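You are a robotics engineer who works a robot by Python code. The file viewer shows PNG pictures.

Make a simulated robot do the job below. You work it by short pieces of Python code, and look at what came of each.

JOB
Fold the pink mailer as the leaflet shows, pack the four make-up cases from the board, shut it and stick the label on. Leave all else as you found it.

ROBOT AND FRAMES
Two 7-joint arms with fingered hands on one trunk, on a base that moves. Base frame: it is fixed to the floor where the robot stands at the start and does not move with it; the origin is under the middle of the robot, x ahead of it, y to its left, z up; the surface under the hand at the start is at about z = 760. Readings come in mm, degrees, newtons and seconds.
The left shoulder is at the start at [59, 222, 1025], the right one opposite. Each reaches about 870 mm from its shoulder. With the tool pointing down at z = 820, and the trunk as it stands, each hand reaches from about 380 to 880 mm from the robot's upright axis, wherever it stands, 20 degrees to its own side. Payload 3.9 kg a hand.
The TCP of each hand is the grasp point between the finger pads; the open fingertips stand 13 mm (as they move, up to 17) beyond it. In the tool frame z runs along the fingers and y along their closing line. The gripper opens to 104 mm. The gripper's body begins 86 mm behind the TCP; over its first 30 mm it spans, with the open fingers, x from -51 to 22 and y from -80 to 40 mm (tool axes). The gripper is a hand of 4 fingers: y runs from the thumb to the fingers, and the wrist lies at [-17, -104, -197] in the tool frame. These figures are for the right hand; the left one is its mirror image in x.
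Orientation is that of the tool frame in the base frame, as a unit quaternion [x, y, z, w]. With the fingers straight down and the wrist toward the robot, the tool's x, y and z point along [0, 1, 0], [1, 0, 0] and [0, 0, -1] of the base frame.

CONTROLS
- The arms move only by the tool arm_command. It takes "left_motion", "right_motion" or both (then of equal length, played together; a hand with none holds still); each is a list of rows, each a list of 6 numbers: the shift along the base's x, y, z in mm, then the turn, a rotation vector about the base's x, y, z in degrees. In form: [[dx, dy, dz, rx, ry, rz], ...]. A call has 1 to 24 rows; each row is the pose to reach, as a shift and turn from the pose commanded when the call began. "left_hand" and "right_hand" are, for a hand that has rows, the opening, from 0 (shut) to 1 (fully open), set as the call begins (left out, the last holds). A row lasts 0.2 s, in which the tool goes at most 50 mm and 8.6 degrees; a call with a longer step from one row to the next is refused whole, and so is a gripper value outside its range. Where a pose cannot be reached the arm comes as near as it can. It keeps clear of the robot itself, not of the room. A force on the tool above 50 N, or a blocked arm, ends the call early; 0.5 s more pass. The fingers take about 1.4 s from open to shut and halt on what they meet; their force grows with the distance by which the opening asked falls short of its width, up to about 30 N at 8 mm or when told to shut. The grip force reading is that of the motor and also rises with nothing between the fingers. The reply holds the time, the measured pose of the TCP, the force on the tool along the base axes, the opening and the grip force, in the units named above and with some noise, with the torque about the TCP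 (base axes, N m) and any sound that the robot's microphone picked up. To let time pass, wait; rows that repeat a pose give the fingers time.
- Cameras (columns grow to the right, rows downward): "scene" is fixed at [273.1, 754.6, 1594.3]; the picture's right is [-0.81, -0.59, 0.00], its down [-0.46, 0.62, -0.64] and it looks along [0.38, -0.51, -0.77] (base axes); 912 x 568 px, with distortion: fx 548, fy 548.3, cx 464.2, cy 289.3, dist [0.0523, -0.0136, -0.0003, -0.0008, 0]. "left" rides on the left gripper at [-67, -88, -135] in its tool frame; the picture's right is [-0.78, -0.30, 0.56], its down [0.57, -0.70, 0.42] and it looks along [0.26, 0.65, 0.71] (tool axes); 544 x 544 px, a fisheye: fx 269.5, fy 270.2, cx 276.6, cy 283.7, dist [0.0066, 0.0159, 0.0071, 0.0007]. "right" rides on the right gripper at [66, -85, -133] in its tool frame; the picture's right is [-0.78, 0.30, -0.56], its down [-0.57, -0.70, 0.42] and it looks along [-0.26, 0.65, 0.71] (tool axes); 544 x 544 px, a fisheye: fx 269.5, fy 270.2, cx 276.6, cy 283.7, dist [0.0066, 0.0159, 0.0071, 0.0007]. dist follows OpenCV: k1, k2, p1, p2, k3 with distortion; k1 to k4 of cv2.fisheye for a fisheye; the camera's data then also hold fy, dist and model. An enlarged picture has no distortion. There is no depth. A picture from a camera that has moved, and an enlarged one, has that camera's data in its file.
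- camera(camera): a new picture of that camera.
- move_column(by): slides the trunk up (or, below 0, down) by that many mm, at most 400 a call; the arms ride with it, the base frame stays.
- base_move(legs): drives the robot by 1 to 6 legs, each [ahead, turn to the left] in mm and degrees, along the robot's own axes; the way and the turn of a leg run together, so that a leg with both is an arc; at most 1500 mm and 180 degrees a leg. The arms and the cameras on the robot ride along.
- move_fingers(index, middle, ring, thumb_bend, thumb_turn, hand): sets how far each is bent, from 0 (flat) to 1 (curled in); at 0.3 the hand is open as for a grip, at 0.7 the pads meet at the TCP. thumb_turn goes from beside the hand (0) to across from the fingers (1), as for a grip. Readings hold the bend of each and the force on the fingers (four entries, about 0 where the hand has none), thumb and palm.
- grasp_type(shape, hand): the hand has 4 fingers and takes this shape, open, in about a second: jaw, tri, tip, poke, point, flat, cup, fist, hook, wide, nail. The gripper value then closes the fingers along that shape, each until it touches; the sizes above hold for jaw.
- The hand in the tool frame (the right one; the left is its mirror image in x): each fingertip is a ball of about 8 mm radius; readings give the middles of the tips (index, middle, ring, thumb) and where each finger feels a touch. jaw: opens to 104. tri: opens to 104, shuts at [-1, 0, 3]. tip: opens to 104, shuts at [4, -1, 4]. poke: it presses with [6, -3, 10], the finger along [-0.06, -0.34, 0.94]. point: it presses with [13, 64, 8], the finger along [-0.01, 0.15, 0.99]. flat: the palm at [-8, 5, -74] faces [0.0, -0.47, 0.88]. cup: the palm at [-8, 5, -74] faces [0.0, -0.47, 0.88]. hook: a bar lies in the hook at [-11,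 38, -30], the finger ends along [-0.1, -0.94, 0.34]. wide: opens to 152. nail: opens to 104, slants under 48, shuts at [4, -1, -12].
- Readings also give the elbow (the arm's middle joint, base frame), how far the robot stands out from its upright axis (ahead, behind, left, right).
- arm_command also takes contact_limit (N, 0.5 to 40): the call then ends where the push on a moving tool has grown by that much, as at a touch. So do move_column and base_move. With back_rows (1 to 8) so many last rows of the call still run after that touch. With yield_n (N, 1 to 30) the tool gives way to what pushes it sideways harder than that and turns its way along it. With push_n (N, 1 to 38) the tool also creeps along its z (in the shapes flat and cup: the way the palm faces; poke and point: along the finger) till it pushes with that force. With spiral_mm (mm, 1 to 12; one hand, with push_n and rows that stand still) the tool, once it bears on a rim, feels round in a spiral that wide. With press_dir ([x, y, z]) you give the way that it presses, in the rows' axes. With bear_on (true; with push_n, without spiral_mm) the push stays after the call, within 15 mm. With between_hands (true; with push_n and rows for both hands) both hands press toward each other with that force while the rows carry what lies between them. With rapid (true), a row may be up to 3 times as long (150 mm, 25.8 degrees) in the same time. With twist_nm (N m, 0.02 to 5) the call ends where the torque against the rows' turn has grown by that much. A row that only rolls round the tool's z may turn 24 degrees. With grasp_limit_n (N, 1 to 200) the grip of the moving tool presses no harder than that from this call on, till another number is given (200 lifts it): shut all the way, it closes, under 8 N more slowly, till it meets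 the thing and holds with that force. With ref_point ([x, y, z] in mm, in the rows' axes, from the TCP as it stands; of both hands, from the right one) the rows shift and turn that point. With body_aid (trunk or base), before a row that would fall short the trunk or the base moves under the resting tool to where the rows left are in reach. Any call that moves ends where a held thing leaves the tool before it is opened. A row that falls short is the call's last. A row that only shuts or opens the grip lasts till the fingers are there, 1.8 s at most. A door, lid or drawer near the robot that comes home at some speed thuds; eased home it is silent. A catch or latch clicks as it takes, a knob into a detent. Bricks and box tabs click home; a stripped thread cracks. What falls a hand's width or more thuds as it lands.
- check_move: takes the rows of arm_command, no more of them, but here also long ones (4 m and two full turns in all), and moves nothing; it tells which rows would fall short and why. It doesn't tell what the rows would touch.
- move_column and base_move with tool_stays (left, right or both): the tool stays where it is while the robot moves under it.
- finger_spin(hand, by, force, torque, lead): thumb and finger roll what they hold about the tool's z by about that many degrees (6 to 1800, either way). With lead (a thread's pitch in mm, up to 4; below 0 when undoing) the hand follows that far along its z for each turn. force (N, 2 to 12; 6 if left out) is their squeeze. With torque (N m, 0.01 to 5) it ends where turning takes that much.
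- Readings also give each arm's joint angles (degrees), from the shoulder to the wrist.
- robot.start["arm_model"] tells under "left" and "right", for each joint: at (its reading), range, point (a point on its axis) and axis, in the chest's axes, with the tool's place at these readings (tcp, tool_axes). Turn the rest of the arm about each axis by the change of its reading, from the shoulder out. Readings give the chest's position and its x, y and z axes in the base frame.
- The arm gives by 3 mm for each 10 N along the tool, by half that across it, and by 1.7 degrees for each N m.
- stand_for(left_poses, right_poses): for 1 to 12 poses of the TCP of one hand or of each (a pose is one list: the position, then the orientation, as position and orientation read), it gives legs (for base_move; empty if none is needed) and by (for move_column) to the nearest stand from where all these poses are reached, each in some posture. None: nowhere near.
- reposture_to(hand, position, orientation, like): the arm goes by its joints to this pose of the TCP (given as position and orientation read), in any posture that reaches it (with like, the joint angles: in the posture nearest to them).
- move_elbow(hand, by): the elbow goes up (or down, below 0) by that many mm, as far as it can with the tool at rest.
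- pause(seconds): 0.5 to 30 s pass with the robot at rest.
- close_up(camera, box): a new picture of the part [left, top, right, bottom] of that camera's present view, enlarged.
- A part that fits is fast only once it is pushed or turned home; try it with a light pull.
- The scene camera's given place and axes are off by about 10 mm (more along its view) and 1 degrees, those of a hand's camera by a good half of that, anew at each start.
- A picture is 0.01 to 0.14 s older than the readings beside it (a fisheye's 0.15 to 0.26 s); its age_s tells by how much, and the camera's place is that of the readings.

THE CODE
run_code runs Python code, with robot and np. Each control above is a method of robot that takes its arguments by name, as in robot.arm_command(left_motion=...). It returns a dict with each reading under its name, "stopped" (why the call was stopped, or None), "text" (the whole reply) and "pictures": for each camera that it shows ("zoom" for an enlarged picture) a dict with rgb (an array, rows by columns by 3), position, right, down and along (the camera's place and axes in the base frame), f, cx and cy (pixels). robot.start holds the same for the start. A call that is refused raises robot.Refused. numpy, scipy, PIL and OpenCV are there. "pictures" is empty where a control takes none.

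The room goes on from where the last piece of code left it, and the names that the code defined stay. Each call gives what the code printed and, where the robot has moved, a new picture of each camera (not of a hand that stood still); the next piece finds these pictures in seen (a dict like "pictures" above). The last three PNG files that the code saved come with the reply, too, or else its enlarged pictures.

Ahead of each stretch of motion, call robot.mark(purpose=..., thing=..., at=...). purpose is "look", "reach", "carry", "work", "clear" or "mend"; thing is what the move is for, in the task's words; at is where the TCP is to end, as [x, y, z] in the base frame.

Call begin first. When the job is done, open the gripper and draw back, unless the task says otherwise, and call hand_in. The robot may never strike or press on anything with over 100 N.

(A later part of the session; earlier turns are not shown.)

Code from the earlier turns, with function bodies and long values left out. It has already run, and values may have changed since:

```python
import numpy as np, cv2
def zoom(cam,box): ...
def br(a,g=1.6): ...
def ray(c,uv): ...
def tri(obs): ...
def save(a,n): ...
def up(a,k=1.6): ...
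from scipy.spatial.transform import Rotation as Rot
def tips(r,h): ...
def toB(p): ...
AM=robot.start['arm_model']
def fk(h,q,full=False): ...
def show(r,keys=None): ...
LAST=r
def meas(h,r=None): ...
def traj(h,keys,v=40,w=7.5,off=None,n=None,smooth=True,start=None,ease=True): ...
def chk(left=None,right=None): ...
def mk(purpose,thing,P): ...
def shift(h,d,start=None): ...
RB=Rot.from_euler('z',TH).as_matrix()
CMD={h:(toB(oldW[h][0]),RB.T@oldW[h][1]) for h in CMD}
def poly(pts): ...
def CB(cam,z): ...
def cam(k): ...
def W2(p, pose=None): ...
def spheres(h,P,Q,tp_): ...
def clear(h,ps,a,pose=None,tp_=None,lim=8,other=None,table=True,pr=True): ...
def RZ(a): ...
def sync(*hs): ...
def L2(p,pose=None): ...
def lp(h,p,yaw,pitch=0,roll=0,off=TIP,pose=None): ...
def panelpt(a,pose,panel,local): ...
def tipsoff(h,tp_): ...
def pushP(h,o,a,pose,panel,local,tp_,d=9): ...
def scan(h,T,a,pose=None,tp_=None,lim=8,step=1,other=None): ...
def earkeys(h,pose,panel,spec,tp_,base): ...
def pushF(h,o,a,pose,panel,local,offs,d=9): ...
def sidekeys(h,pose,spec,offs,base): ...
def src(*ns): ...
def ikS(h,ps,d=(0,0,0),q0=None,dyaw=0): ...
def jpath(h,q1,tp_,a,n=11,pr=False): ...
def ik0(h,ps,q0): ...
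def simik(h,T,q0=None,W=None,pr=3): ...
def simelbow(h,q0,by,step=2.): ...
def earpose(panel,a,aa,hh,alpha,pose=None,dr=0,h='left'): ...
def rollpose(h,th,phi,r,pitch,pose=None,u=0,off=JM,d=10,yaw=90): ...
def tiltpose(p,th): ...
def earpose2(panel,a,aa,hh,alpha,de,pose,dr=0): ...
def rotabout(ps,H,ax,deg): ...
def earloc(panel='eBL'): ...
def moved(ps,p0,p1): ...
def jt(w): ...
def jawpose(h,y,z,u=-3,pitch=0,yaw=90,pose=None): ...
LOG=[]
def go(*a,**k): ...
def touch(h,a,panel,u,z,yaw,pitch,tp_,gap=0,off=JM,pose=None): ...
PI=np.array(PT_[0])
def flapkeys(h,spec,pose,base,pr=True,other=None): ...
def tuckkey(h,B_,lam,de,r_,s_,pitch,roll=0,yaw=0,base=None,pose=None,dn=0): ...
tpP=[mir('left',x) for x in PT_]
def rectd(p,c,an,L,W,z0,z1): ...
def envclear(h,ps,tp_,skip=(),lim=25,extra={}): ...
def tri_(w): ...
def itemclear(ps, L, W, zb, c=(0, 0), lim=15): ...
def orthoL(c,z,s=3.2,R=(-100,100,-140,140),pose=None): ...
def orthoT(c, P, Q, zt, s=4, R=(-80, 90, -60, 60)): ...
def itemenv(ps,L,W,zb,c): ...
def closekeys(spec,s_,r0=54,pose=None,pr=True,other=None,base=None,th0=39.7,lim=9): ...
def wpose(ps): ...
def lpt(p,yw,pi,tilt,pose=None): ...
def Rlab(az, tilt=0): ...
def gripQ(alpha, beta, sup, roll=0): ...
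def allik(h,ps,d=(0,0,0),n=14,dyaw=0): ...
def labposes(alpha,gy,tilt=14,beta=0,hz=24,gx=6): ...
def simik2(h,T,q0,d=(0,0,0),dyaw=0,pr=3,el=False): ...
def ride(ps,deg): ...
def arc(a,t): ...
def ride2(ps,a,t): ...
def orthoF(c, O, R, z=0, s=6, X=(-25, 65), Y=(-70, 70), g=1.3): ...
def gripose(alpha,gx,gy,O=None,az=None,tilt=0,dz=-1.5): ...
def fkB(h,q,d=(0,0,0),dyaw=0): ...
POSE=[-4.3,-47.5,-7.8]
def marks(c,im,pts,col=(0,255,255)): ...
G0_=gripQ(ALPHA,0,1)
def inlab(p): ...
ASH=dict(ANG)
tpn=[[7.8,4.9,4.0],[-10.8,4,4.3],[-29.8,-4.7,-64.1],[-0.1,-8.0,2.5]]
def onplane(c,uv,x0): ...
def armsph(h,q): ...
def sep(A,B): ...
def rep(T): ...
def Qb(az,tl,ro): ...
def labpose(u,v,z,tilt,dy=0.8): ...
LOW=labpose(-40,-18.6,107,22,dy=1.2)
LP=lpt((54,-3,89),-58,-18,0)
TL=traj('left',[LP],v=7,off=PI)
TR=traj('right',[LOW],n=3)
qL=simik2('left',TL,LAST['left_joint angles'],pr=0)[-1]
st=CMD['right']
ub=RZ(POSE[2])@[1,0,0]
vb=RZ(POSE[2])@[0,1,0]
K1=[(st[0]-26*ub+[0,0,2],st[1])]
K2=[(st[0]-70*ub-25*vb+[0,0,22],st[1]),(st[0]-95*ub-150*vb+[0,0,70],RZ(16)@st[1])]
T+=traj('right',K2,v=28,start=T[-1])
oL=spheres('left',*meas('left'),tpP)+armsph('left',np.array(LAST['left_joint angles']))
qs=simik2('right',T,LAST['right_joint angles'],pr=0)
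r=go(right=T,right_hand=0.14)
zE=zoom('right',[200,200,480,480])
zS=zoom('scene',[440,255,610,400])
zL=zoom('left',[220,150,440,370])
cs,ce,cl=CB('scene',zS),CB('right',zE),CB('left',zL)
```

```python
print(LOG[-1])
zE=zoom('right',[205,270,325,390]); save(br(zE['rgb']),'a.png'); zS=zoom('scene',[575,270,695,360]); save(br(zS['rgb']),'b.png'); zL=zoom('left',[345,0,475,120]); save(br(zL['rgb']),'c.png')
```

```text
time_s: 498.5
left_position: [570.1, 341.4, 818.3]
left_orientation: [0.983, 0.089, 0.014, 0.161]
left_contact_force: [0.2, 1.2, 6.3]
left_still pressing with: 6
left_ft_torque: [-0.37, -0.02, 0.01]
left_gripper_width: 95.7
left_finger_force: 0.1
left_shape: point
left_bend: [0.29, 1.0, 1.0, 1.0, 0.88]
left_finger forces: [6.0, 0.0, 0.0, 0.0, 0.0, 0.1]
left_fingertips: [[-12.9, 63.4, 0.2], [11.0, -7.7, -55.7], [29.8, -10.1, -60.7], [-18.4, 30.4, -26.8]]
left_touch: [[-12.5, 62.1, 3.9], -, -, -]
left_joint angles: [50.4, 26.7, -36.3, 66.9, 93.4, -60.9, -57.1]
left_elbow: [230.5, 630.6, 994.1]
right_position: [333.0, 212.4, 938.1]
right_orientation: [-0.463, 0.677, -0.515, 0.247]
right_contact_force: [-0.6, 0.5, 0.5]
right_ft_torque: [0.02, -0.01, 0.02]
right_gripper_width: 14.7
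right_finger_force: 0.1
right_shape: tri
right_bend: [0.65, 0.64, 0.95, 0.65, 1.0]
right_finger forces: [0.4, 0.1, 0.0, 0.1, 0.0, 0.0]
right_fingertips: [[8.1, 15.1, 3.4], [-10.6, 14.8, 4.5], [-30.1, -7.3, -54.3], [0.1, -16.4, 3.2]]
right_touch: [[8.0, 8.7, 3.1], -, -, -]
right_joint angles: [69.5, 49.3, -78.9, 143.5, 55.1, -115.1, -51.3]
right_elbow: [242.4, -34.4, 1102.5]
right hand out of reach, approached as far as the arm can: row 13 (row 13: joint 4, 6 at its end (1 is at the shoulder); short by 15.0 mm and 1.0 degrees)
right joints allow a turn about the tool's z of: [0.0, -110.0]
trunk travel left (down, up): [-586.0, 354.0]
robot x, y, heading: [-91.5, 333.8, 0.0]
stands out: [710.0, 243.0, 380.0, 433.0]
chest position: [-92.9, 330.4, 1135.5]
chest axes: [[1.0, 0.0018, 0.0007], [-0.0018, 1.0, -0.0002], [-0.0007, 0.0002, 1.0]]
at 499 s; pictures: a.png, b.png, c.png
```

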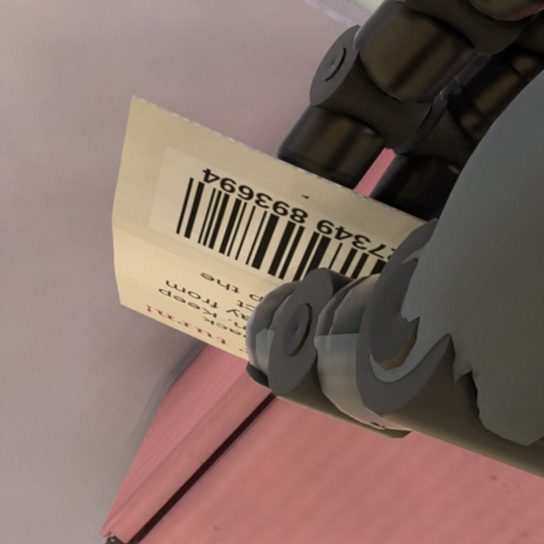

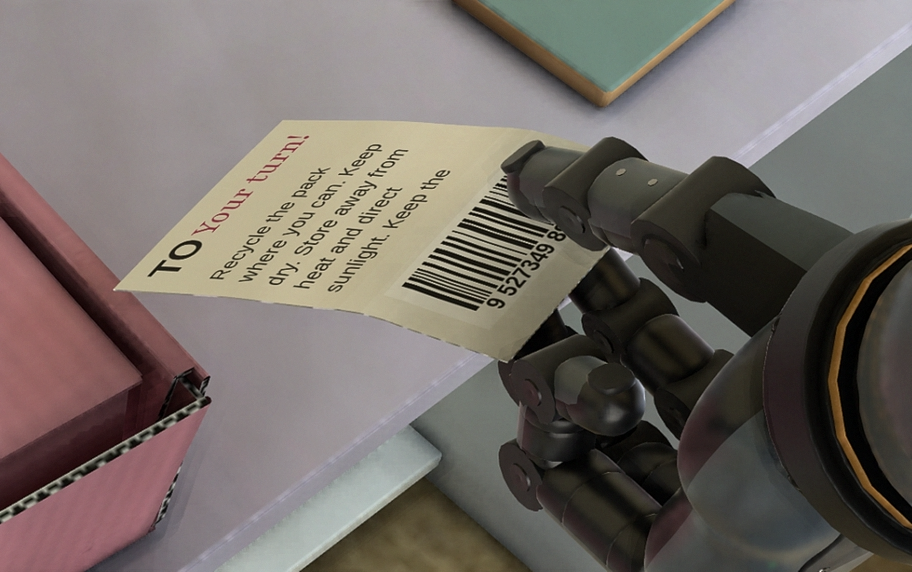

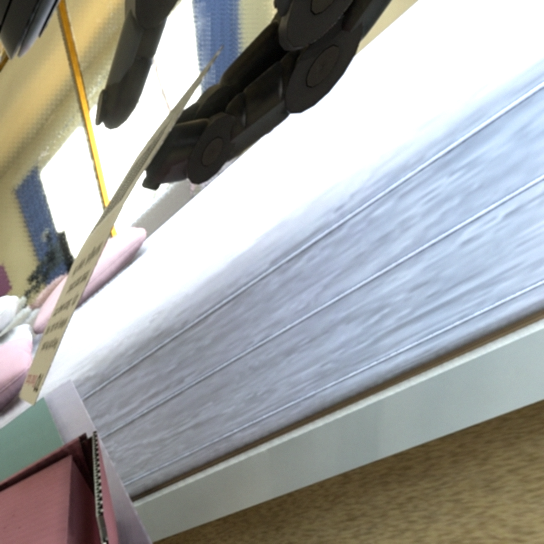

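```python
cs=cam('scene'); cr=cam('right'); cl=cam('left')
save(cs['rgb'],'s.png'); save(up(br(cr['rgb']),2) if False else br(cr['rgb']),'r.png'); save(br(cl['rgb']),'l.png')
show(LAST)
print(LAST['right_fingertips'])
```

```text
left tcpB [35.2  1.9 55.9] idx [ 48.4 -58.2  75.9] F [-0.1  1.2  6.3] w 95.7 ff [6.0, 0.0, 0.0, 0.0, 0.0, 0.1] q [50, 27, -36, 67, 93, -61, -57]
right tcpB [-163.2 -181.1  175.7] idx [-167.5 -190.6  161.7] F [-0.7  0.3  0.5] w 14.7 ff [0.4, 0.1, 0.0, 0.1, 0.0, 0.0] q [70, 49, -79, 144, 55, -115, -51]
t 498.5 stopped None chest [-92.9, 330.4, 1135.5] ['right hand out of reach, approached as far as the arm can: row 13 (row 13: joint 4, 6 at its end (1 is at the shoulder); short by 15.0 mm and 1.0 degrees)', "right joints allow a turn about the tool's z of: [0.0, -110.0]"]
[[8.1, 15.1, 3.4], [-10.6, 14.8, 4.5], [-30.1, -7.3, -54.3], [0.1, -16.4, 3.2]]
at 499 s; pictures: s.png, r.png, l.png
```

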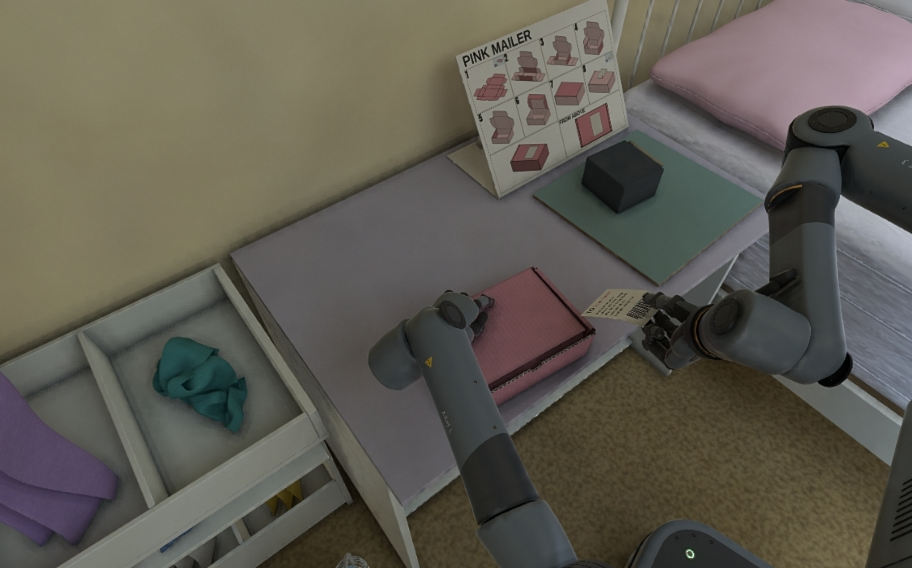

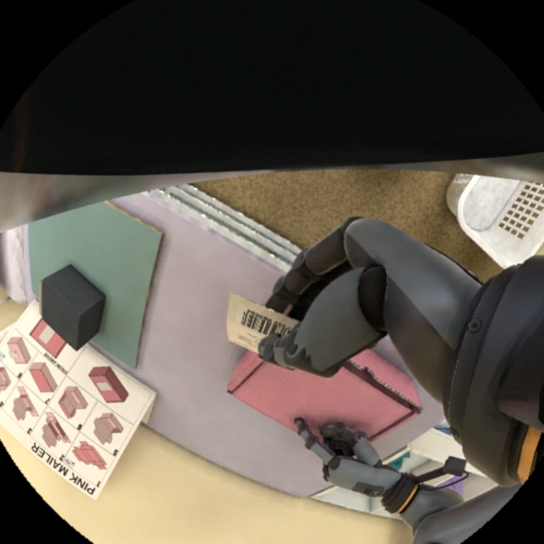

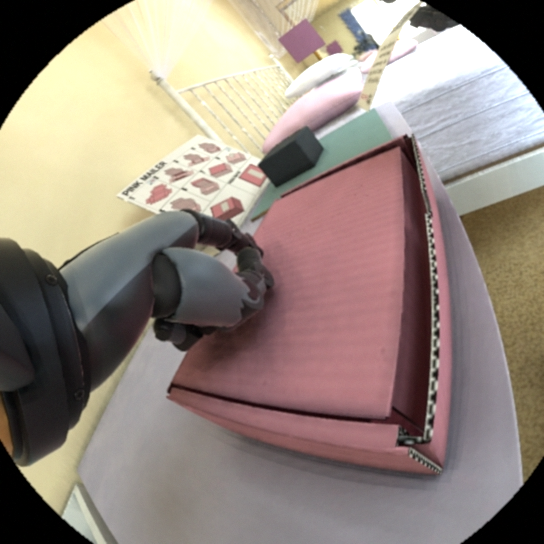

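```python
zs=zoom('scene',[570,265,690,365]); zr=zoom('right',[200,260,330,390]); zl=zoom('left',[340,0,480,140])
save(br(zs['rgb']),'s.png'); save(br(zr['rgb']),'r.png'); save(br(zl['rgb']),'l.png')
print(zs['rgb'].shape,zr['rgb'].shape,zl['rgb'].shape)
print(LOG[-1][:3000])
```

```text
(572, 912, 3) (544, 544, 3) (544, 544, 3)
time_s: 498.5
left_position: [570.1, 341.4, 818.3]
left_orientation: [0.983, 0.089, 0.014, 0.161]
left_contact_force: [0.2, 1.2, 6.3]
left_still pressing with: 6
left_ft_torque: [-0.37, -0.02, 0.01]
left_gripper_width: 95.7
left_finger_force: 0.1
left_shape: point
left_bend: [0.29, 1.0, 1.0, 1.0, 0.88]
left_finger forces: [6.0, 0.0, 0.0, 0.0, 0.0, 0.1]
left_fingertips: [[-12.9, 63.4, 0.2], [11.0, -7.7, -55.7], [29.8, -10.1, -60.7], [-18.4, 30.4, -26.8]]
left_touch: [[-12.5, 62.1, 3.9], -, -, -]
left_joint angles: [50.4, 26.7, -36.3, 66.9, 93.4, -60.9, -57.1]
left_elbow: [230.5, 630.6, 994.1]
right_position: [333.0, 212.4, 938.1]
right_orientation: [-0.463, 0.677, -0.515, 0.247]
right_contact_force: [-0.6, 0.5, 0.5]
right_ft_torque: [0.02, -0.01, 0.02]
right_gripper_width: 14.7
right_finger_force: 0.1
right_shape: tri
right_bend: [0.65, 0.64, 0.95, 0.65, 1.0]
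right_finger forces: [0.4, 0.1, 0.0, 0.1, 0.0, 0.0]
right_fingertips: [[8.1, 15.1, 3.4], [-10.6, 14.8, 4.5], [-30.1, -7.3, -54.3], [0.1, -16.4, 3.2]]
right_touch: [[8.0, 8.7, 3.1], -, -, -]
right_joint angles: [69.5, 49.3, -78.9, 143.5, 55.1, -115.1, -51.3]
right_elbow: [242.4, -34.4, 1102.5]
right hand out of reach, approached as far as the arm can: row 13 (row 13: joint 4, 6 at its end (1 is at the shoulder); short by 15.0 mm and 1.0 degrees)
right joints allow a turn about the tool's z of: [0.0, -110.0]
trunk travel left (down, up): [-586.0, 354.0]
robot x, y, heading: [-91.5, 333.8, 0.0]
stands out: [710.0, 243.0, 380.0, 433.0]
chest position: [-92.9, 330.4, 1135.5]
chest axes: [[1.0, 0.0018, 0.0007], [-0.0018, 1.0, -0.0002], [-0.0007, 0.0002, 1.0]]
at 499 s; pictures: s.png, r.png, l.png
```

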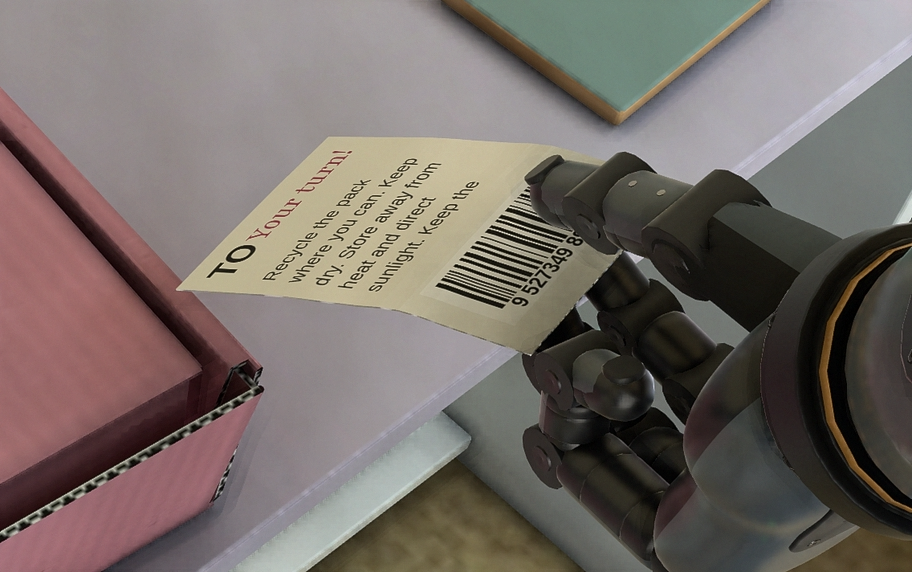

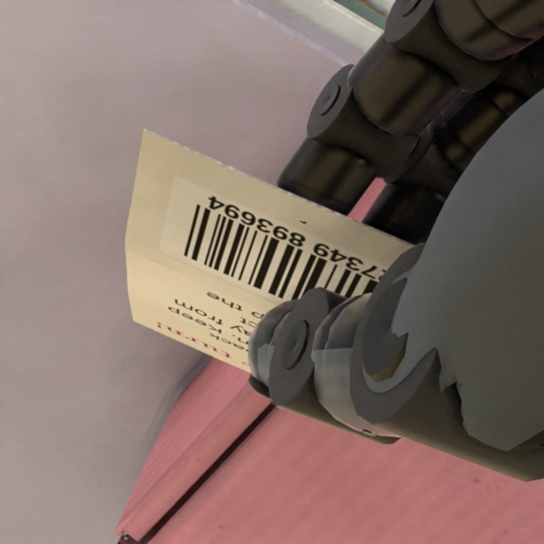

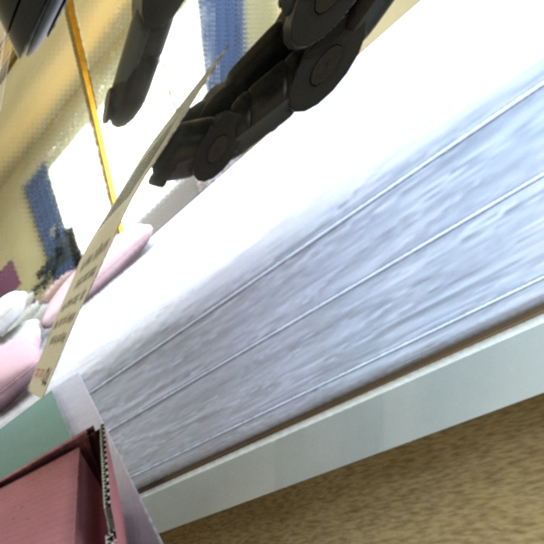

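```python
keys=('time_s','contact_force','finger forces','touch','right_position','left_position','stopped','Stopped','right_gripper_width')
for t in LOG[-6:]:
    print(' | '.join(l for l in t.split('\n') if any(k in l for k in keys)))
    print([l for l in t.split('\n') if not any(l.startswith(k) for k in('left_','right_','time_s','trunk t','robot x','stands','chest','right joints','left joints'))])
    print()
zb=zoom('scene',[450,255,610,415])
save(orthoL(CB('scene',zb),72),'s.png')
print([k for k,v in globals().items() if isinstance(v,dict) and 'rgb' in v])
```

```text
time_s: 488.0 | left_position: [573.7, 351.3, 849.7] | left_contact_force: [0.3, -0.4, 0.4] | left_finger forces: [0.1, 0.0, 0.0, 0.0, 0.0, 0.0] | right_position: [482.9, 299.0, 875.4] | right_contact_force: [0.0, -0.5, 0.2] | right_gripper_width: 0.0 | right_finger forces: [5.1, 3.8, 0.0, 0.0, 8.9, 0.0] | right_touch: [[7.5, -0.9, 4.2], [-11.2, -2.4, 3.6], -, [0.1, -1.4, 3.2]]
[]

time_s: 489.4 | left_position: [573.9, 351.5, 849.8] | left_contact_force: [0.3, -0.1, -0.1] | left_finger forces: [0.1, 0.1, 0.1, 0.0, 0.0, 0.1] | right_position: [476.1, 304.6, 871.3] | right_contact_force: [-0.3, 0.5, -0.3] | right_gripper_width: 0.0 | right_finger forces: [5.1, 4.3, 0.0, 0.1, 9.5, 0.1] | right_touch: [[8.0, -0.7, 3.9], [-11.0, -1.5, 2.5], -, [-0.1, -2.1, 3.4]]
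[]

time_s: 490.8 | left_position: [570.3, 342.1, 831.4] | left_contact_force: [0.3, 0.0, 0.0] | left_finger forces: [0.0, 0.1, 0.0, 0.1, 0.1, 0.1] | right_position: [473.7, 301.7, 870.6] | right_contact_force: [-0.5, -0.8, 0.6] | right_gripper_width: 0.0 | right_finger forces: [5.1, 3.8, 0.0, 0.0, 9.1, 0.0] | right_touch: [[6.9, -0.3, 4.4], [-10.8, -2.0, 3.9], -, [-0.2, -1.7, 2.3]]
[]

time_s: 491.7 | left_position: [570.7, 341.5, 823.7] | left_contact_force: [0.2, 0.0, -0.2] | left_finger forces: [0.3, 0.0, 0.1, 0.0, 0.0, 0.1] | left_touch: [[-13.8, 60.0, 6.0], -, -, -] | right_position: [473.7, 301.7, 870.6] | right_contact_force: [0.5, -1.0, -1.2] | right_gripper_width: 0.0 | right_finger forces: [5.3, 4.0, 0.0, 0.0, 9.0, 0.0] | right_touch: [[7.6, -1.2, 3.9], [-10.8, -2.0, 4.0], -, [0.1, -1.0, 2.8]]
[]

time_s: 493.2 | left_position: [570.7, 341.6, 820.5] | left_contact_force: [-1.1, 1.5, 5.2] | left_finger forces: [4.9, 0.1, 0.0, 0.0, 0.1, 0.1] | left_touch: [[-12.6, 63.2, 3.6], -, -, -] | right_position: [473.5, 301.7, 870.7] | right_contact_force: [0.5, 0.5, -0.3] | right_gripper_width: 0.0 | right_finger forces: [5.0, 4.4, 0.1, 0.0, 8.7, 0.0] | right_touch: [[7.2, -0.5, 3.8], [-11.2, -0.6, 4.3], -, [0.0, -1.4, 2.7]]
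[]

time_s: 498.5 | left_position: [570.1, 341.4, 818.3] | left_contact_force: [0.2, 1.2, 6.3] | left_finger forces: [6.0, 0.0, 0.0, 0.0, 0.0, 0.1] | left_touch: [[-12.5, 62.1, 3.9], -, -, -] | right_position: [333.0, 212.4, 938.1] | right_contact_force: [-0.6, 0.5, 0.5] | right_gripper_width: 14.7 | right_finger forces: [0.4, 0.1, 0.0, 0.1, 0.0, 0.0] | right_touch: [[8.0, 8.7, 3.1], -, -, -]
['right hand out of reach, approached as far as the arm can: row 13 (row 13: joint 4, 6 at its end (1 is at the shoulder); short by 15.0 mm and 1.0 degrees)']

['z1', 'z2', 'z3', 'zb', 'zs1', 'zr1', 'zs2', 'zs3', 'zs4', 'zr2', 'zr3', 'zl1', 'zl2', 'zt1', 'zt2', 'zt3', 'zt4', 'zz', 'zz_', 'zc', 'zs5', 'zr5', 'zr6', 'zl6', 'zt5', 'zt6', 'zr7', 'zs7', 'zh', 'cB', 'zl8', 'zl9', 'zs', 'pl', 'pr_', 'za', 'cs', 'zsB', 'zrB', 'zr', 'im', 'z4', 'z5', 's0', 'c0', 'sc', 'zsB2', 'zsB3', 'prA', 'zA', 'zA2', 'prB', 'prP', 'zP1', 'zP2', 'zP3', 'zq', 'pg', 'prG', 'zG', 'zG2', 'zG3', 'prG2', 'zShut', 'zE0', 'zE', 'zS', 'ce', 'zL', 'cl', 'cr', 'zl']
at 499 s; pictures: s.png
```

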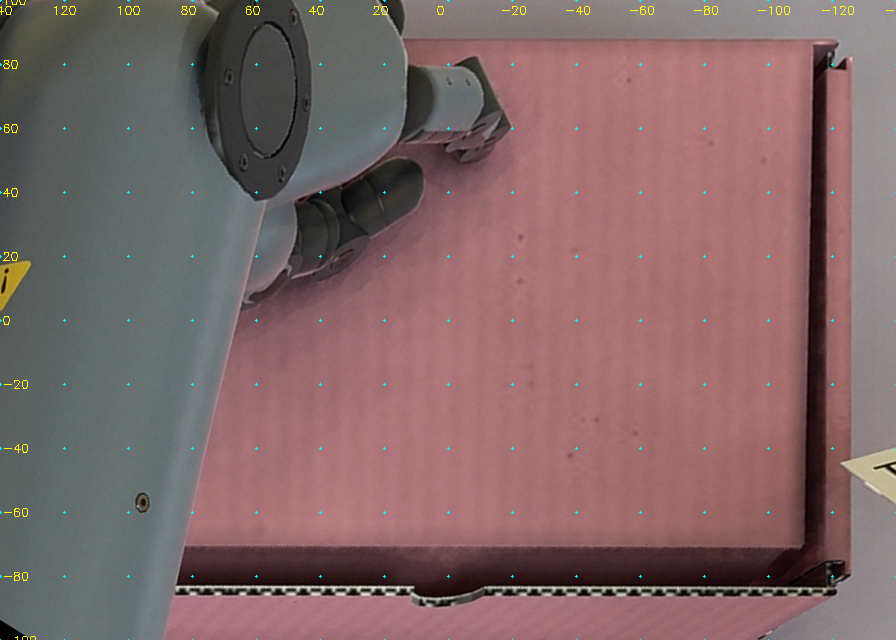

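```python
P,Q=meas('right')
cS,cR,cL=CB('scene',zs),CB('right',zr),CB('left',zl)
def rep(n,obs):
    p,e=tri(obs); print(n,p.round(1),'inlab',inlab(p).round(1),np.round(e,1)); return p
pNL=rep('nearL',[(cS,(530,354)),(cL,(228,47))])
pFL=rep('farL',[(cS,(177,290)),(cL,(28,392))])
pFR=rep('farR',[(cS,(329,137)),(cL,(45,397))])
pH1=rep('h1R',[(cS,(545,145)),(cR,(126,235))])
pH2=rep('h2R',[(cS,(455,139)),(cR,(133,321))])
print('tips',[inlab(t).round(1) for t in toB(tips(LAST,'right'))])
# rays of the right camera on the plane of the near segment
print(np.linalg.norm(pFL-pFR),np.linalg.norm(pFL-pNL),np.linalg.norm(pH1-pH2))
print(np.degrees(Rot.from_matrix(Q@G0_.T).as_euler('ZYX')))
print(AM['right']['range'])
```

```text
nearL [-176.2 -149.7  171.1] inlab [-9.2 34.1 -7.4] [1.3 1.3]
farL [ -80.  -132.7  118.9] inlab [101.   38.1 -19.2] [3.8 3.8]
farR [ -74.7 -217.7   99.2] inlab [102.7 -46.8 -40. ] [7. 7.]
h1R [-131.1 -216.4  158.7] inlab [ 28.7 -38.   -5.7] [0.9 0.9]
h2R [-110.2 -205.7  154. ] inlab [ 51.  -30.3  -1.8] [1.7 1.7]
tips [array([ -2.7,  -7.7, -15.1]), array([  5.4,   9.3, -14.8]), array([-41.9,  49.4,   7.3]), array([ 0.1, -0.2, 16.4])]
87.41901175151638 110.87967596667177 23.983275301411386
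[ 7.7 22.  -0.1]
[[-66.0, 170.0], [-23.0, 147.0], [-147.0, 147.0], [2.0, 144.0], [-164.0, 164.0], [-115.0, 115.0], [-172.0, 172.0]]
at 499 s; pictures: none, as the robot has not moved
```

```python
from scipy.optimize import least_squares
LS=113/3
def labmodel(x):
    # x: near-edge centre (3) in label frame, yaw, pitch(down), roll, bend1, bend2 -> 8 points in label frame
    R=Rot.from_euler('ZYX',x[3:6],degrees=True).as_matrix(); c=[np.zeros(3)]
    for a in(0,x[6],x[6]+x[7]): c.append(c[-1]+LS*np.array([np.cos(np.radians(a)),0,-np.sin(np.radians(a))]))
    return {n+s:np.array(x[:3])+R@(p+[0,y,0]) for n,p in zip(('N','H1','H2','F'),c) for s,y in(('L',38),('R',-38))}
def fromlab(p,ps): return ps[0]+ps[1]@(G0_.T@p+[0,0,3])
def fitlab(obs,ps,x0):
    def f(x):
        M=labmodel(x); e=[]
        for c,n,uv,k in obs:
            p=fromlab(M[n],ps)+(x[8:11] if k=='s' else 0); d=ray(c,uv); e+=list(np.cross(p-c['position'],d))
        return np.r_[e,x[8:11]*0.3]
    r=least_squares(f,np.r_[x0,0,0,0]); print(r.x.round(1),'rms',np.sqrt(np.mean(r.fun**2)).round(2)); return r.x
obs=[(cS,'NL',(530,354),'s'),(cS,'FL',(177,290),'s'),(cS,'FR',(329,137),'s'),(cS,'H1R',(545,145),'s'),(cS,'H1L',(410,310),'s'),(cR,'NR',(145,129),'r'),(cR,'H1R',(126,235),'r')]
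xl=fitlab(obs,(P,Q),[-9,0,-7,0,0,0,15,5])
M=labmodel(xl); print({k:v.round(1).tolist() for k,v in M.items()})
pts=[fromlab(v,(P,Q)) for v in M.values()]
save(marks(cS,zs['rgb'],np.array(pts)+xl[8:11]),'s.png'); save(marks(cR,zr['rgb'],pts),'r.png'); save(marks(cL,zl['rgb'],pts,(255,0,0)),'l.png')
```

```text
[-10.1  -0.1  -5.3   1.4  -0.6   2.    1.3  27.5   0.2  -2.1   0.8] rms 0.65
{'NL': [-11.0, 37.9, -3.9], 'NR': [-9.1, -38.0, -6.6], 'H1L': [26.6, 38.8, -3.6], 'H1R': [28.5, -37.1, -6.2], 'H2L': [64.3, 39.8, -4.0], 'H2R': [66.2, -36.1, -6.7], 'FL': [97.4, 41.2, -21.8], 'FR': [99.3, -34.7, -24.5]}
at 499 s; pictures: s.png, r.png, l.png
```

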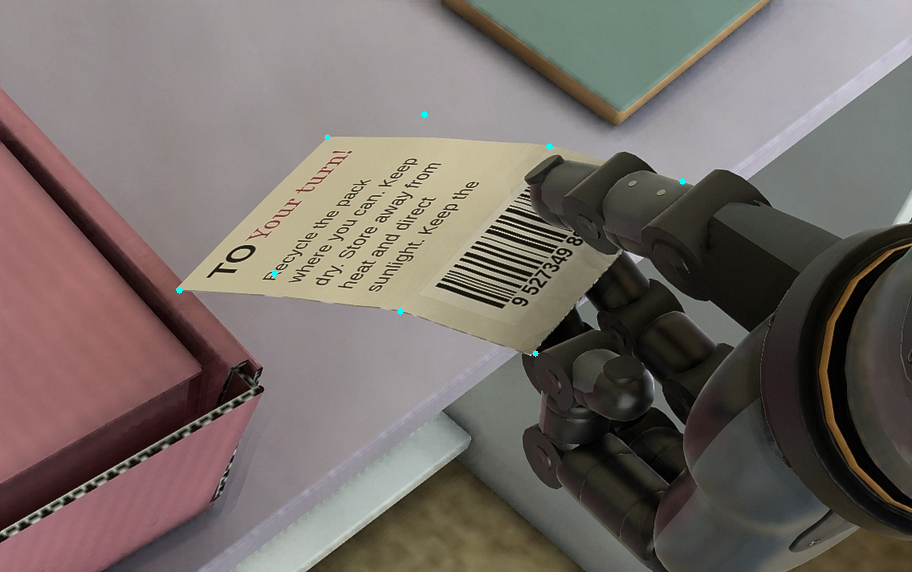

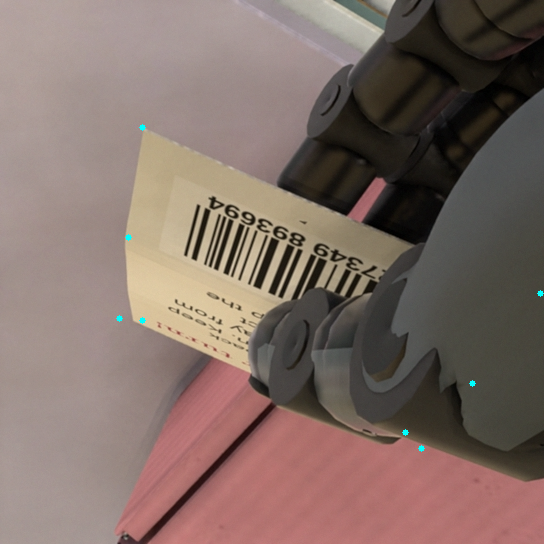

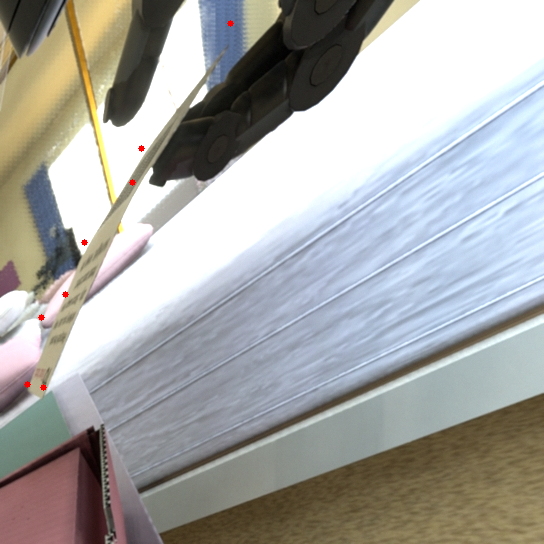

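```python
g=zs['rgb'][110:380,160:640].astype(float); g=np.clip((g-np.percentile(g,35))/(np.percentile(g,99.5)-np.percentile(g,35)),0,1)*255
save(cv2.resize(g.astype(np.uint8),None,fx=2,fy=2,interpolation=cv2.INTER_CUBIC),'s.png')
zl2_=zoom('left',[345,5,430,115]); save(zl2_['rgb'],'l.png')
zr2_=zoom('right',[222,282,282,352]); save(br(zr2_['rgb']),'r.png')
```

```text
at 499 s; pictures: s.png, l.png, r.png
```

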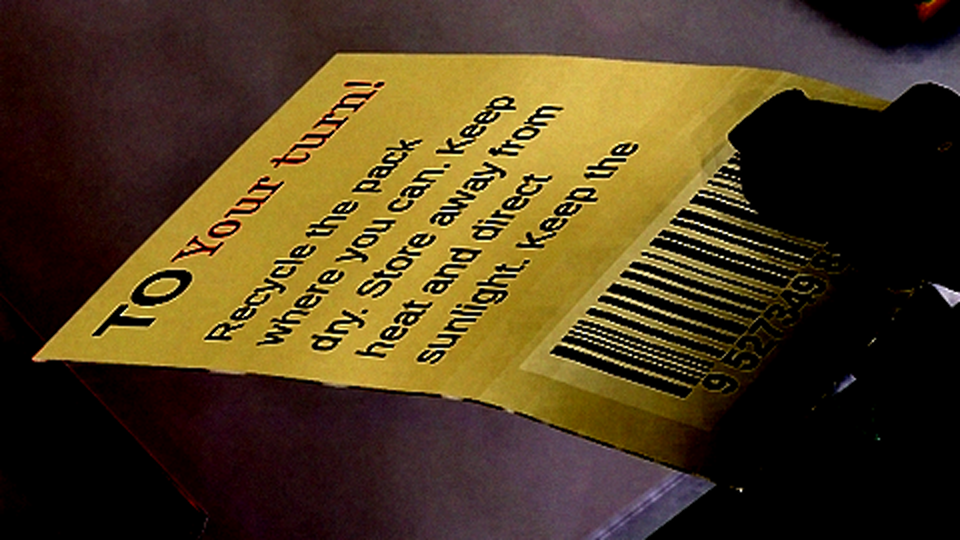

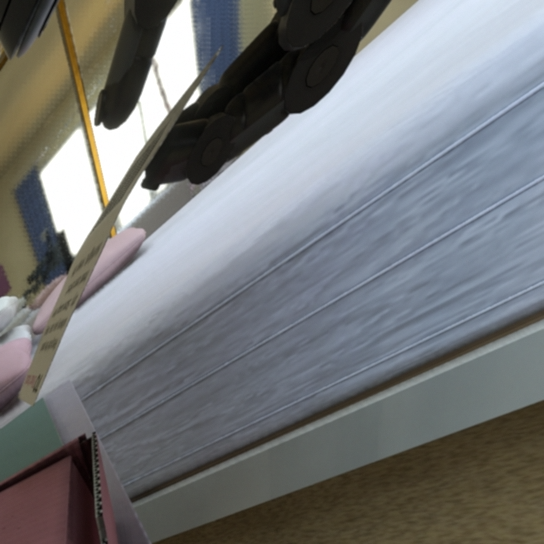

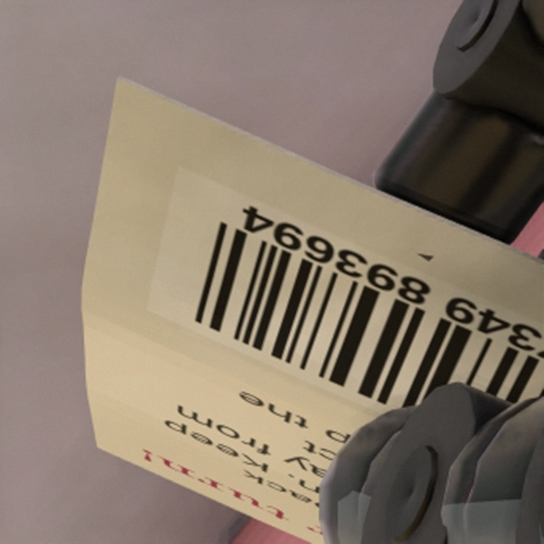

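```python
obs=[(cS,'NL',(530,354),'s'),(cS,'FL',(177,290),'s'),(cS,'FR',(329,137),'s'),(cS,'H1R',(550,146),'s'),(cS,'H1L',(400,311),'s'),(cS,'H2R',(435,138.5),'s'),(cR,'NR',(145,129),'r'),(cR,'H1R',(126,235),'r'),(cR,'FR',(133,321),'r')]
xl=fitlab(obs,(P,Q),[-9,0,-7,0,0,0,15,5])
M=labmodel(xl); print({k:v.round(1).tolist() for k,v in M.items()})
pts=[fromlab(v,(P,Q)) for v in M.values()]
save(marks(cS,zs['rgb'],np.array(pts)+xl[8:11]),'s.png'); save(marks(cR,zr['rgb'],pts),'r.png'); save(marks(cL,zl['rgb'],pts,(255,0,0)),'l.png')
qR=np.array(LAST['right_joint angles'])
keys=[labpose(-80,-40,165,16),labpose(-35,-20.5,135,14),labpose(-37,-19,110,18),labpose(-35,-19,102,33),labpose(-33,-19,95,48)]
T=traj('right',keys,start=meas('right'),v=25,w=5); qs=simik2('right',T,qR,pr=2,el=True)
scan('right',T,ASH,tp_=tpn,lim=8)
```

```text
[-11.6   0.7  -3.4   0.2   0.1   1.6  13.3   3.    0.4  -1.2  -0.4] rms 0.33
{'NL': [-11.7, 38.7, -2.3], 'NR': [-11.4, -37.3, -4.4], 'H1L': [26.0, 38.8, -2.4], 'H1R': [26.2, -37.2, -4.5], 'H2L': [62.6, 39.2, -11.1], 'H2R': [62.9, -36.8, -13.3], 'FL': [98.8, 39.6, -21.7], 'FR': [99.0, -36.4, -23.9]}
    1 [75, 40, -81, 132, 58, -115, -47] e2 elbow [-178. -393.  348.]
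    3 [78, 31, -82, 118, 59, -115, -46] e0 elbow [-176. -346.  349.]
    5 [80, 26, -83, 106, 58, -113, -46] e0 elbow [-180. -316.  348.]
    7 [80, 23, -87, 95, 54, -106, -51] e0 elbow [-183. -303.  343.]
    9 [78, 22, -85, 92, 58, -103, -55] e0 elbow [-185. -302.  330.]
    11 [77, 22, -81, 88, 65, -102, -61] e0 elbow [-185. -305.  330.]
    13 [77, 22, -76, 83, 72, -102, -68] e0 elbow [-185. -303.  329.]
    15 [76, 21, -74, 78, 77, -103, -73] e0 elbow [-187. -299.  328.]
9 mpip-F:6
10 mpip-F:8
at 499 s; pictures: s.png, r.png, l.png
```

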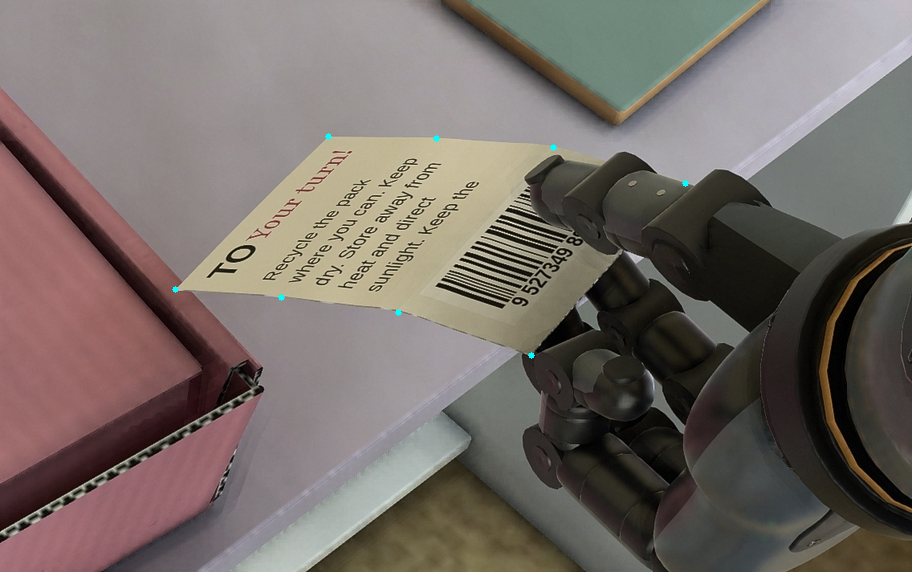

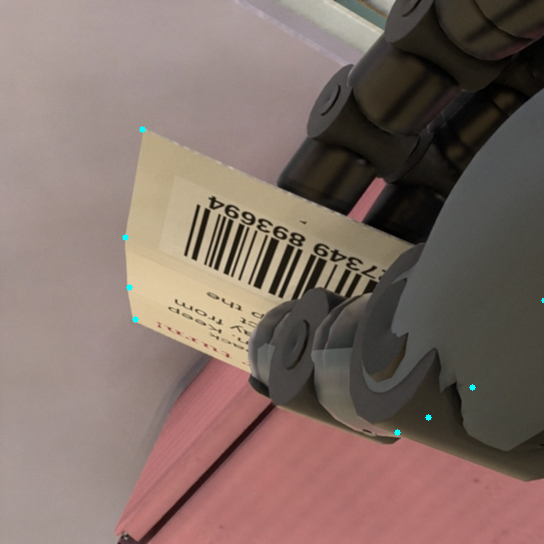

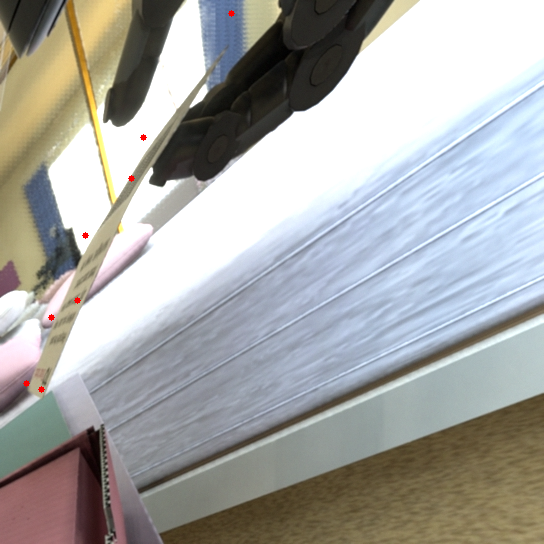

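```python
tpo=[list(t) for t in LAST['right_fingertips']]; tpL=[list(t) for t in LAST['left_fingertips']]
H1=np.array([27.7,0.7,-7.5])
def hpose(u,v,z,tilt,dy=0.0):
    R=Rlab(POSE[2]+dy,tilt); Qh=R@G0_; return (W2((u,v,z))-R@H1-Qh@np.array([0,0,3.]),Qh)
keys=[hpose(-60,-40,150,16),hpose(-8,-20.5,118,12),hpose(-9,-20.5,103,12),hpose(-12,-20.5,85,30),hpose(-14.4,-20.5,73,50),hpose(-14.4,-20.5,67,62)]
T=traj('right',keys,start=meas('right'),v=25,w=5); qs=simik2('right',T,qR,pr=3,el=True)
scan('right',T,ASH,tp_=tpo,lim=8)
r=chk(right=None) if False else None
SR={}
for t_,z_ in((50,73),(62,67)):
    ps=hpose(-14.4,-20.5,z_,t_); q=simik2('right',[ps],qs[-1],pr=0)[-1]; SR[t_]=spheres('right',*ps,tpo)+armsph('right',q)
    print(t_,[(n,L2(p).round()) for n,p,_ in SR[t_] if n in('wrist','cam','ring','th0','th10','fa6','fa3')])
qL=np.array(LAST['left_joint angles']); rgL=np.array(AM['left']['range'])
res=[]
for yw in(-130,-115,-100,-85,-70,-55):
  for pi in(-60,-50,-40,-30,-18):
    for tl in(-30,-15,0,15):
        ps=lpt((8,-20.5,72),yw,pi,tl); S=spheres('left',*ps,tpL)
        low=min(L2(p)[2]-r_ for n,p,r_ in S if n not in('itip','idp'))-72
        if low<4: continue
        q=simik2('left',traj('left',[ps],start=meas('left')),qL,pr=0)[-1]
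        Rc=RB.T@np.array(LAST['chest axes']).T; pc=toB(LAST['chest position']); e=np.linalg.norm(pc+Rc@fk('left',q)[0]-ps[0])
        S2=S+armsph('left',q); res.append((sep(S2,SR[50]),sep(S2,SR[62]),yw,pi,tl,round(low),round(e),round(min((q-rgL[:,0]).min(),(rgL[:,1]-q).min()))))
for x in sorted([x for x in res if x[6]<2],key=lambda x:-x[1][0])[:25]: print(x)
```

```text
2 [77, 35, -81, 125, 59, -115, -45] e1 elbow [-176. -364.  351.]
    5 [80, 25, -83, 106, 58, -113, -45] e0 elbow [-180. -313.  349.]
    8 [79, 21, -90, 93, 52, -105, -48] e0 elbow [-186. -296.  334.]
    11 [78, 23, -83, 90, 62, -102, -57] e0 elbow [-184. -305.  333.]
    14 [77, 22, -77, 83, 72, -102, -68] e0 elbow [-184. -304.  333.]
    17 [77, 20, -71, 71, 82, -104, -79] e0 elbow [-188. -291.  332.]
    19 [78, 17, -69, 62, 86, -106, -86] e0 elbow [-191. -277.  333.]
8 mpip-F:2 mmp-lid:6 mpip-lid:7 mpip-T:7 mdip-lid:7
9 mpip-F:0 mdip-lid:4 mmp-lid:4 mmp-T:5 mpip-lid:7
10 mpip-F:1 mdip-lid:3 mmp-lid:4 mmp-T:5 mmp-F:8
11 mdip-lid:3 mpip-F:3 mmp-lid:5 mmp-T:6 mmp-F:8
12 mdip-lid:3 mpip-F:6 mmp-lid:7 mmp-T:7
13 mdip-lid:4
14 mdip-lid:5 mtip-lid:7
15 mdip-lid:6 mtip-lid:7
16 mtip-lid:6 mdp-lid:7
17 mtip-lid:5 mdp-lid:7
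18 mtip-lid:4 mdp-lid:7
19 mtip-lid:4 mdp-lid:7
50 [('th0', array([-60.,  12., 178.])), ('th10', array([-14., -21., 109.])), ('ring', array([-61.,  46., 227.])), ('wrist', array([-62.,  65., 289.])), ('wrist', array([-62.,  77., 328.])), ('cam', array([-61., -24., 291.])), ('fa3', array([-104., -102.,  318.])), ('fa6', array([-61.,  69., 303.]))]
62 [('th0', array([-37.,  12., 180.])), ('th10', array([ -6., -21., 103.])), ('ring', array([-28.,  46., 227.])), ('wrist', array([-16.,  65., 288.])), ('wrist', array([ -8.,  77., 327.])), ('cam', array([-15., -24., 290.])), ('fa3', array([-83., -92., 317.])), ('fa6', array([-13.,  69., 302.]))]
((7, 'wrist', 'wrist'), (1, 'ipip', 'th7'), -55, -18, 15, 8, 0, 48)
((9, 'imcp', 'rtip'), (-4, 'imcp', 'rtip'), -100, -18, -30, 5, 0, 36)
at 499 s; pictures: none, as the robot has not moved
```

```python
for pi in(-45,-35,-28,-22,-18,-10,0):
    ps=lpt((8,-20.5,72),-90,pi,0); S=spheres('left',*ps,tpL)
    print(pi,sorted((round(L2(p)[2]-r_-72),n) for n,p,r_ in S)[:5],[(n,L2(p).round()) for n,p,_ in S if n in('wrist','cam','imcp','ipip')])
def lsearch(pin,SRs,yws,pis,tls,minlow=4,top=14):
    res=[]; Rc=RB.T@np.array(LAST['chest axes']).T; pc=toB(LAST['chest position'])
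    for yw in yws:
      for pi in pis:
        for tl in tls:
            ps=lpt(pin,yw,pi,tl); S=spheres('left',*ps,tpL)
            low=min((round(L2(p)[2]-r_-pin[2]),n) for n,p,r_ in S if n not in('itip','idp'))
            if low[0]<minlow: continue
            if min(sep(S,s)[0] for s in SRs)<0: continue
            q=simik2('left',traj('left',[ps],start=meas('left')),qL,pr=0)[-1]
            e=np.linalg.norm(pc+Rc@fk('left',q)[0]-ps[0])
            S2=S+armsph('left',q); res.append(([sep(S2,s) for s in SRs],yw,pi,tl,low,round(e),round(min((q-rgL[:,0]).min(),(rgL[:,1]-q).min()))))
    for x in sorted([x for x in res if x[5]<2],key=lambda x:-min(s[0] for s in x[0]))[:top]: print(x)
lsearch((14,-20.5,72),[SR[50],SR[62]],(-150,-135,-120,-105,-90,-75,-60,-45),(-28,-22,-15,-8,0),(-20,-10,0,10,20,30))
```

```text
-45 [(-38, 'wrist'), (-37, 'th4'), (-34, 'th6'), (-33, 'th2'), (-32, 'ring')] [('imcp', array([  7.,  65., 108.])), ('ipip', array([ 7., 25., 92.])), ('wrist', array([ 38., 222.,  92.])), ('wrist', array([ 38., 263.,  97.])), ('cam', array([-45., 201.,  67.]))]
-35 [(-21, 'th4'), (-20, 'th6'), (-18, 'th7'), (-16, 'mdip'), (-16, 'rdip')] [('imcp', array([  7.,  58., 123.])), ('ipip', array([ 7., 21., 99.])), ('wrist', array([ 38., 215., 133.])), ('wrist', array([ 38., 255., 146.])), ('cam', array([-45., 198., 106.]))]
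-28 [(-11, 'th6'), (-10, 'th4'), (-10, 'th7'), (-8, 'itip'), (-8, 'mdip')] [('imcp', array([  7.,  51., 132.])), ('ipip', array([  7.,  17., 104.])), ('wrist', array([ 38., 206., 162.])), ('wrist', array([ 38., 243., 179.])), ('cam', array([-45., 193., 132.]))]
-22 [(-8, 'itip'), (-4, 'th7'), (-2, 'th6'), (-1, 'mdip'), (-1, 'th4')] [('imcp', array([  7.,  44., 139.])), ('ipip', array([  7.,  13., 108.])), ('wrist', array([ 38., 195., 185.])), ('wrist', array([ 38., 231., 206.])), ('cam', array([-45., 185., 154.]))]
-18 [(-8, 'itip'), (1, 'idp'), (1, 'th7'), (3, 'th6'), (4, 'mdip')] [('imcp', array([  7.,  39., 143.])), ('ipip', array([  7.,  11., 110.])), ('wrist', array([ 38., 187., 200.])), ('wrist', array([ 38., 221., 223.])), ('cam', array([-45., 179., 169.]))]
-10 [(-8, 'itip'), (2, 'idp'), (10, 'idip'), (10, 'th7'), (11, 'th8')] [('imcp', array([  7.,  29., 151.])), ('ipip', array([  7.,   5., 114.])), ('wrist', array([ 38., 167., 227.])), ('wrist', array([ 38., 197., 255.])), ('cam', array([-45., 164., 195.]))]
0 [(-8, 'itip'), (2, 'idp'), (12, 'idip'), (19, 'th10'), (19, 'th8')] [('imcp', array([  7.,  14., 158.])), ('ipip', array([  7.,  -2., 118.])), ('wrist', array([ 38., 137., 257.])), ('wrist', array([ 38., 162., 290.])), ('cam', array([-45., 139., 225.]))]
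([(17, 'imp', 'th10'), (8, 'ipip', 'th7')], -75, -15, 10, (6, 'mdip'), 0, 32)
([(15, 'imp', 'th10'), (7, 'idip', 'th10')], -90, -15, -10, (4, 'th7'), 0, 32)
([(14, 'imp', 'th10'), (6, 'ipip', 'th7')], -75, -15, 0, (4, 'th7'), 0, 40)
([(7, 'cam', 'wrist'), (4, 'wrist', 'wrist')], -60, -15, 20, (9, 'rdip'), 0, 38)
([(10, 'wrist', 'wrist'), (2, 'ipip', 'th7')], -60, -15, 10, (9, 'mdip'), 0, 46)
([(1, 'fa4', 'wrist'), (3, 'wrist', 'wrist')], -75, -8, 10, (11, 'idip'), 0, 31)
([(7, 'imcp', 'th4'), (1, 'imcp', 'rtip')], -60, -15, 0, (4, 'th7'), 0, 54)
at 499 s; pictures: none, as the robot has not moved
```

```python
from scipy.optimize import minimize
def elast(t0,h):
    k=0.1215*180/np.pi; t0=np.radians(t0)
    E=lambda t: 0.5*k*((t[0]-t0)**2+(t[1]-t[0])**2)-(1.5*np.sin(t[0])+0.5*np.sin(t[1]))
    cons=[{'type':'ineq','fun':lambda t: h/LS-np.sin(t[0])},{'type':'ineq','fun':lambda t: h/LS-np.sin(t[0])-np.sin(t[1])}]
    t=minimize(E,[0.1,0.1],constraints=cons,method='SLSQP').x
    return LS*np.cos(t).sum(),np.degrees(t).round(1),h-LS*np.sin(t).sum()
ZL=72.5; UF=61
ROLL=[]
for t0,h in((22,60),(22,45),(24,36),(27,27),(32,18),(38,10),(44,4),(49,0)):
    dx,t,hz=elast(t0,h); ps=hpose(UF-dx,-20.5,ZL+h,t0); ROLL.append(ps)
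    o=clear('right',ps,ASH,tp_=tpo,lim=12,pr=False); print(t0,h,round(UF-dx,1),t,round(hz,1),[(v[0],k[1],round(v[1])) for k,v in sorted(o.items(),key=lambda e:e[1][1])[:3]])
sync()
print('H1 now',L2(fromlab(H1,meas('right'))).round())
TR=traj('right',[hpose(-55,-60,158,22),hpose(-12,-25,144,22),ROLL[0]],v=24,w=5)
TL=traj('left',[shift('left',(0,0,18)),lpt((47,12,120),-68,-18,5),lpt((45,22,135),-78,-18,8)],v=14,w=4)
print(len(TR),len(TL)); TL+= [TL[-1]]*(len(TR)-len(TL))
qsR=simik2('right',TR,qR,pr=3); qsL=simik2('left',TL,qL,pr=3)
xh=np.array([-10,0.7,-7.5,0.2,0,1.6,13.3,3.2])
for i in range(len(TR)):
    SL=spheres('left',*TL[i],tpL); Mh=labmodel(xh); lab=[('lab',fromlab(Mh[a+'L']*f+Mh[a+'R']*(1-f),TR[i]),0) for a in('N','H1','H2','F') for f in(0,.25,.5,.75,1)]
    print(i,sep(SL+armsph('left',qsL[i]),spheres('right',*TR[i],tpo)+armsph('right',qsR[i])),sep(SL,lab),'far edge',L2(lab[-3][1]).round())
chk(left=TL,right=TR);
```

```text
22 60 0.8 [35.3 38.5] 14.8 []
22 45 0.6 [35.1 38.3] 0.0 []
24 36 -5.2 [29.1 28. ] 0.0 []
27 27 -9.2 [23.8 18.3] 0.0 []
32 18 -11.8 [19.2  8.6] 0.0 [('mdip', 'lid', 10)]
38 10 -13.0 [15.4 -0. ] 0.0 [('mdip', 'lid', 7), ('mtip', 'lid', 11), ('mdip', 'T', 11)]
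44 4 -14.1 [6.1 0. ] -0.0 [('mdip', 'lid', 6), ('mtip', 'lid', 7), ('mdip', 'T', 10)]
49 0 -14.3 [0. 0.] -0.0 [('mtip', 'lid', 5), ('mdip', 'lid', 6), ('mdip', 'T', 10)]
H1 now [-115. -148.  157.]
9 8
    2 [75, 38, -78, 126, 61, -115, -48] e0 elbow 
    5 [79, 29, -78, 106, 62, -113, -51] e0 elbow 
    8 [80, 24, -81, 92, 60, -106, -58] e0 elbow 
    2 [55, 27, -35, 62, 97, -68, -59] e0 elbow 
    5 [75, 15, -31, 22, 100, -86, -79] e2 elbow 
    8 [86, 9, -24, 2, 92, -93, -90] e32 elbow 
0 (195, 'fa2', 'wrist') (131, 'idip', 'lab') far edge [ -51. -121.  112.]
1 (167, 'fa2', 'wrist') (109, 'idip', 'lab') far edge [ -39. -104.  113.]
2 (135, 'fa2', 'wrist') (88, 'itip', 'lab') far edge [-27. -88. 113.]
3 (104, 'fa2', 'wrist') (69, 'itip', 'lab') far edge [-13. -74. 113.]
4 (69, 'fa2', 'wrist') (50, 'itip', 'lab') far edge [  2. -62. 113.]
5 (11, 'fa1', 'wrist') (32, 'itip', 'lab') far edge [ 18. -46. 111.]
6 (-51, 'fa2', 'wrist') (24, 'itip', 'lab') far edge [ 36. -31. 105.]
7 (-40, 'fa2', 'wrist') (18, 'itip', 'lab') far edge [ 54. -22.  95.]
8 (-38, 'fa2', 'wrist') (19, 'itip', 'lab') far edge [ 61. -20.  87.]
check: left hand would fall short: row 7, 8, 9 (row 7: the arm is stretched; short by 8.0 mm and 4.0 degrees; no clear posture reaches the last pose from here; it does with the base 100.0 mm ahead and 0.0 to the left; it does with the tool turned by [18.0, -24.0, 3.0] degrees about the base axes; with body_aid the robot looks for a place from which the rows are in reach)
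left fingertips at the last pose, as now bent (base frame): [[569.0, 307.0, 894.0], [612.0, 383.0, 925.0], [632.0, 384.0, 926.0], [574.0, 346.0, 911.0]]
right fingertips at the last pose, as now bent (base frame): [[482.0, 288.0, 898.0], [495.0, 301.0, 895.0], [477.0, 351.0, 933.0], [498.0, 290.0, 926.0]]
at 499 s; pictures: scene
```

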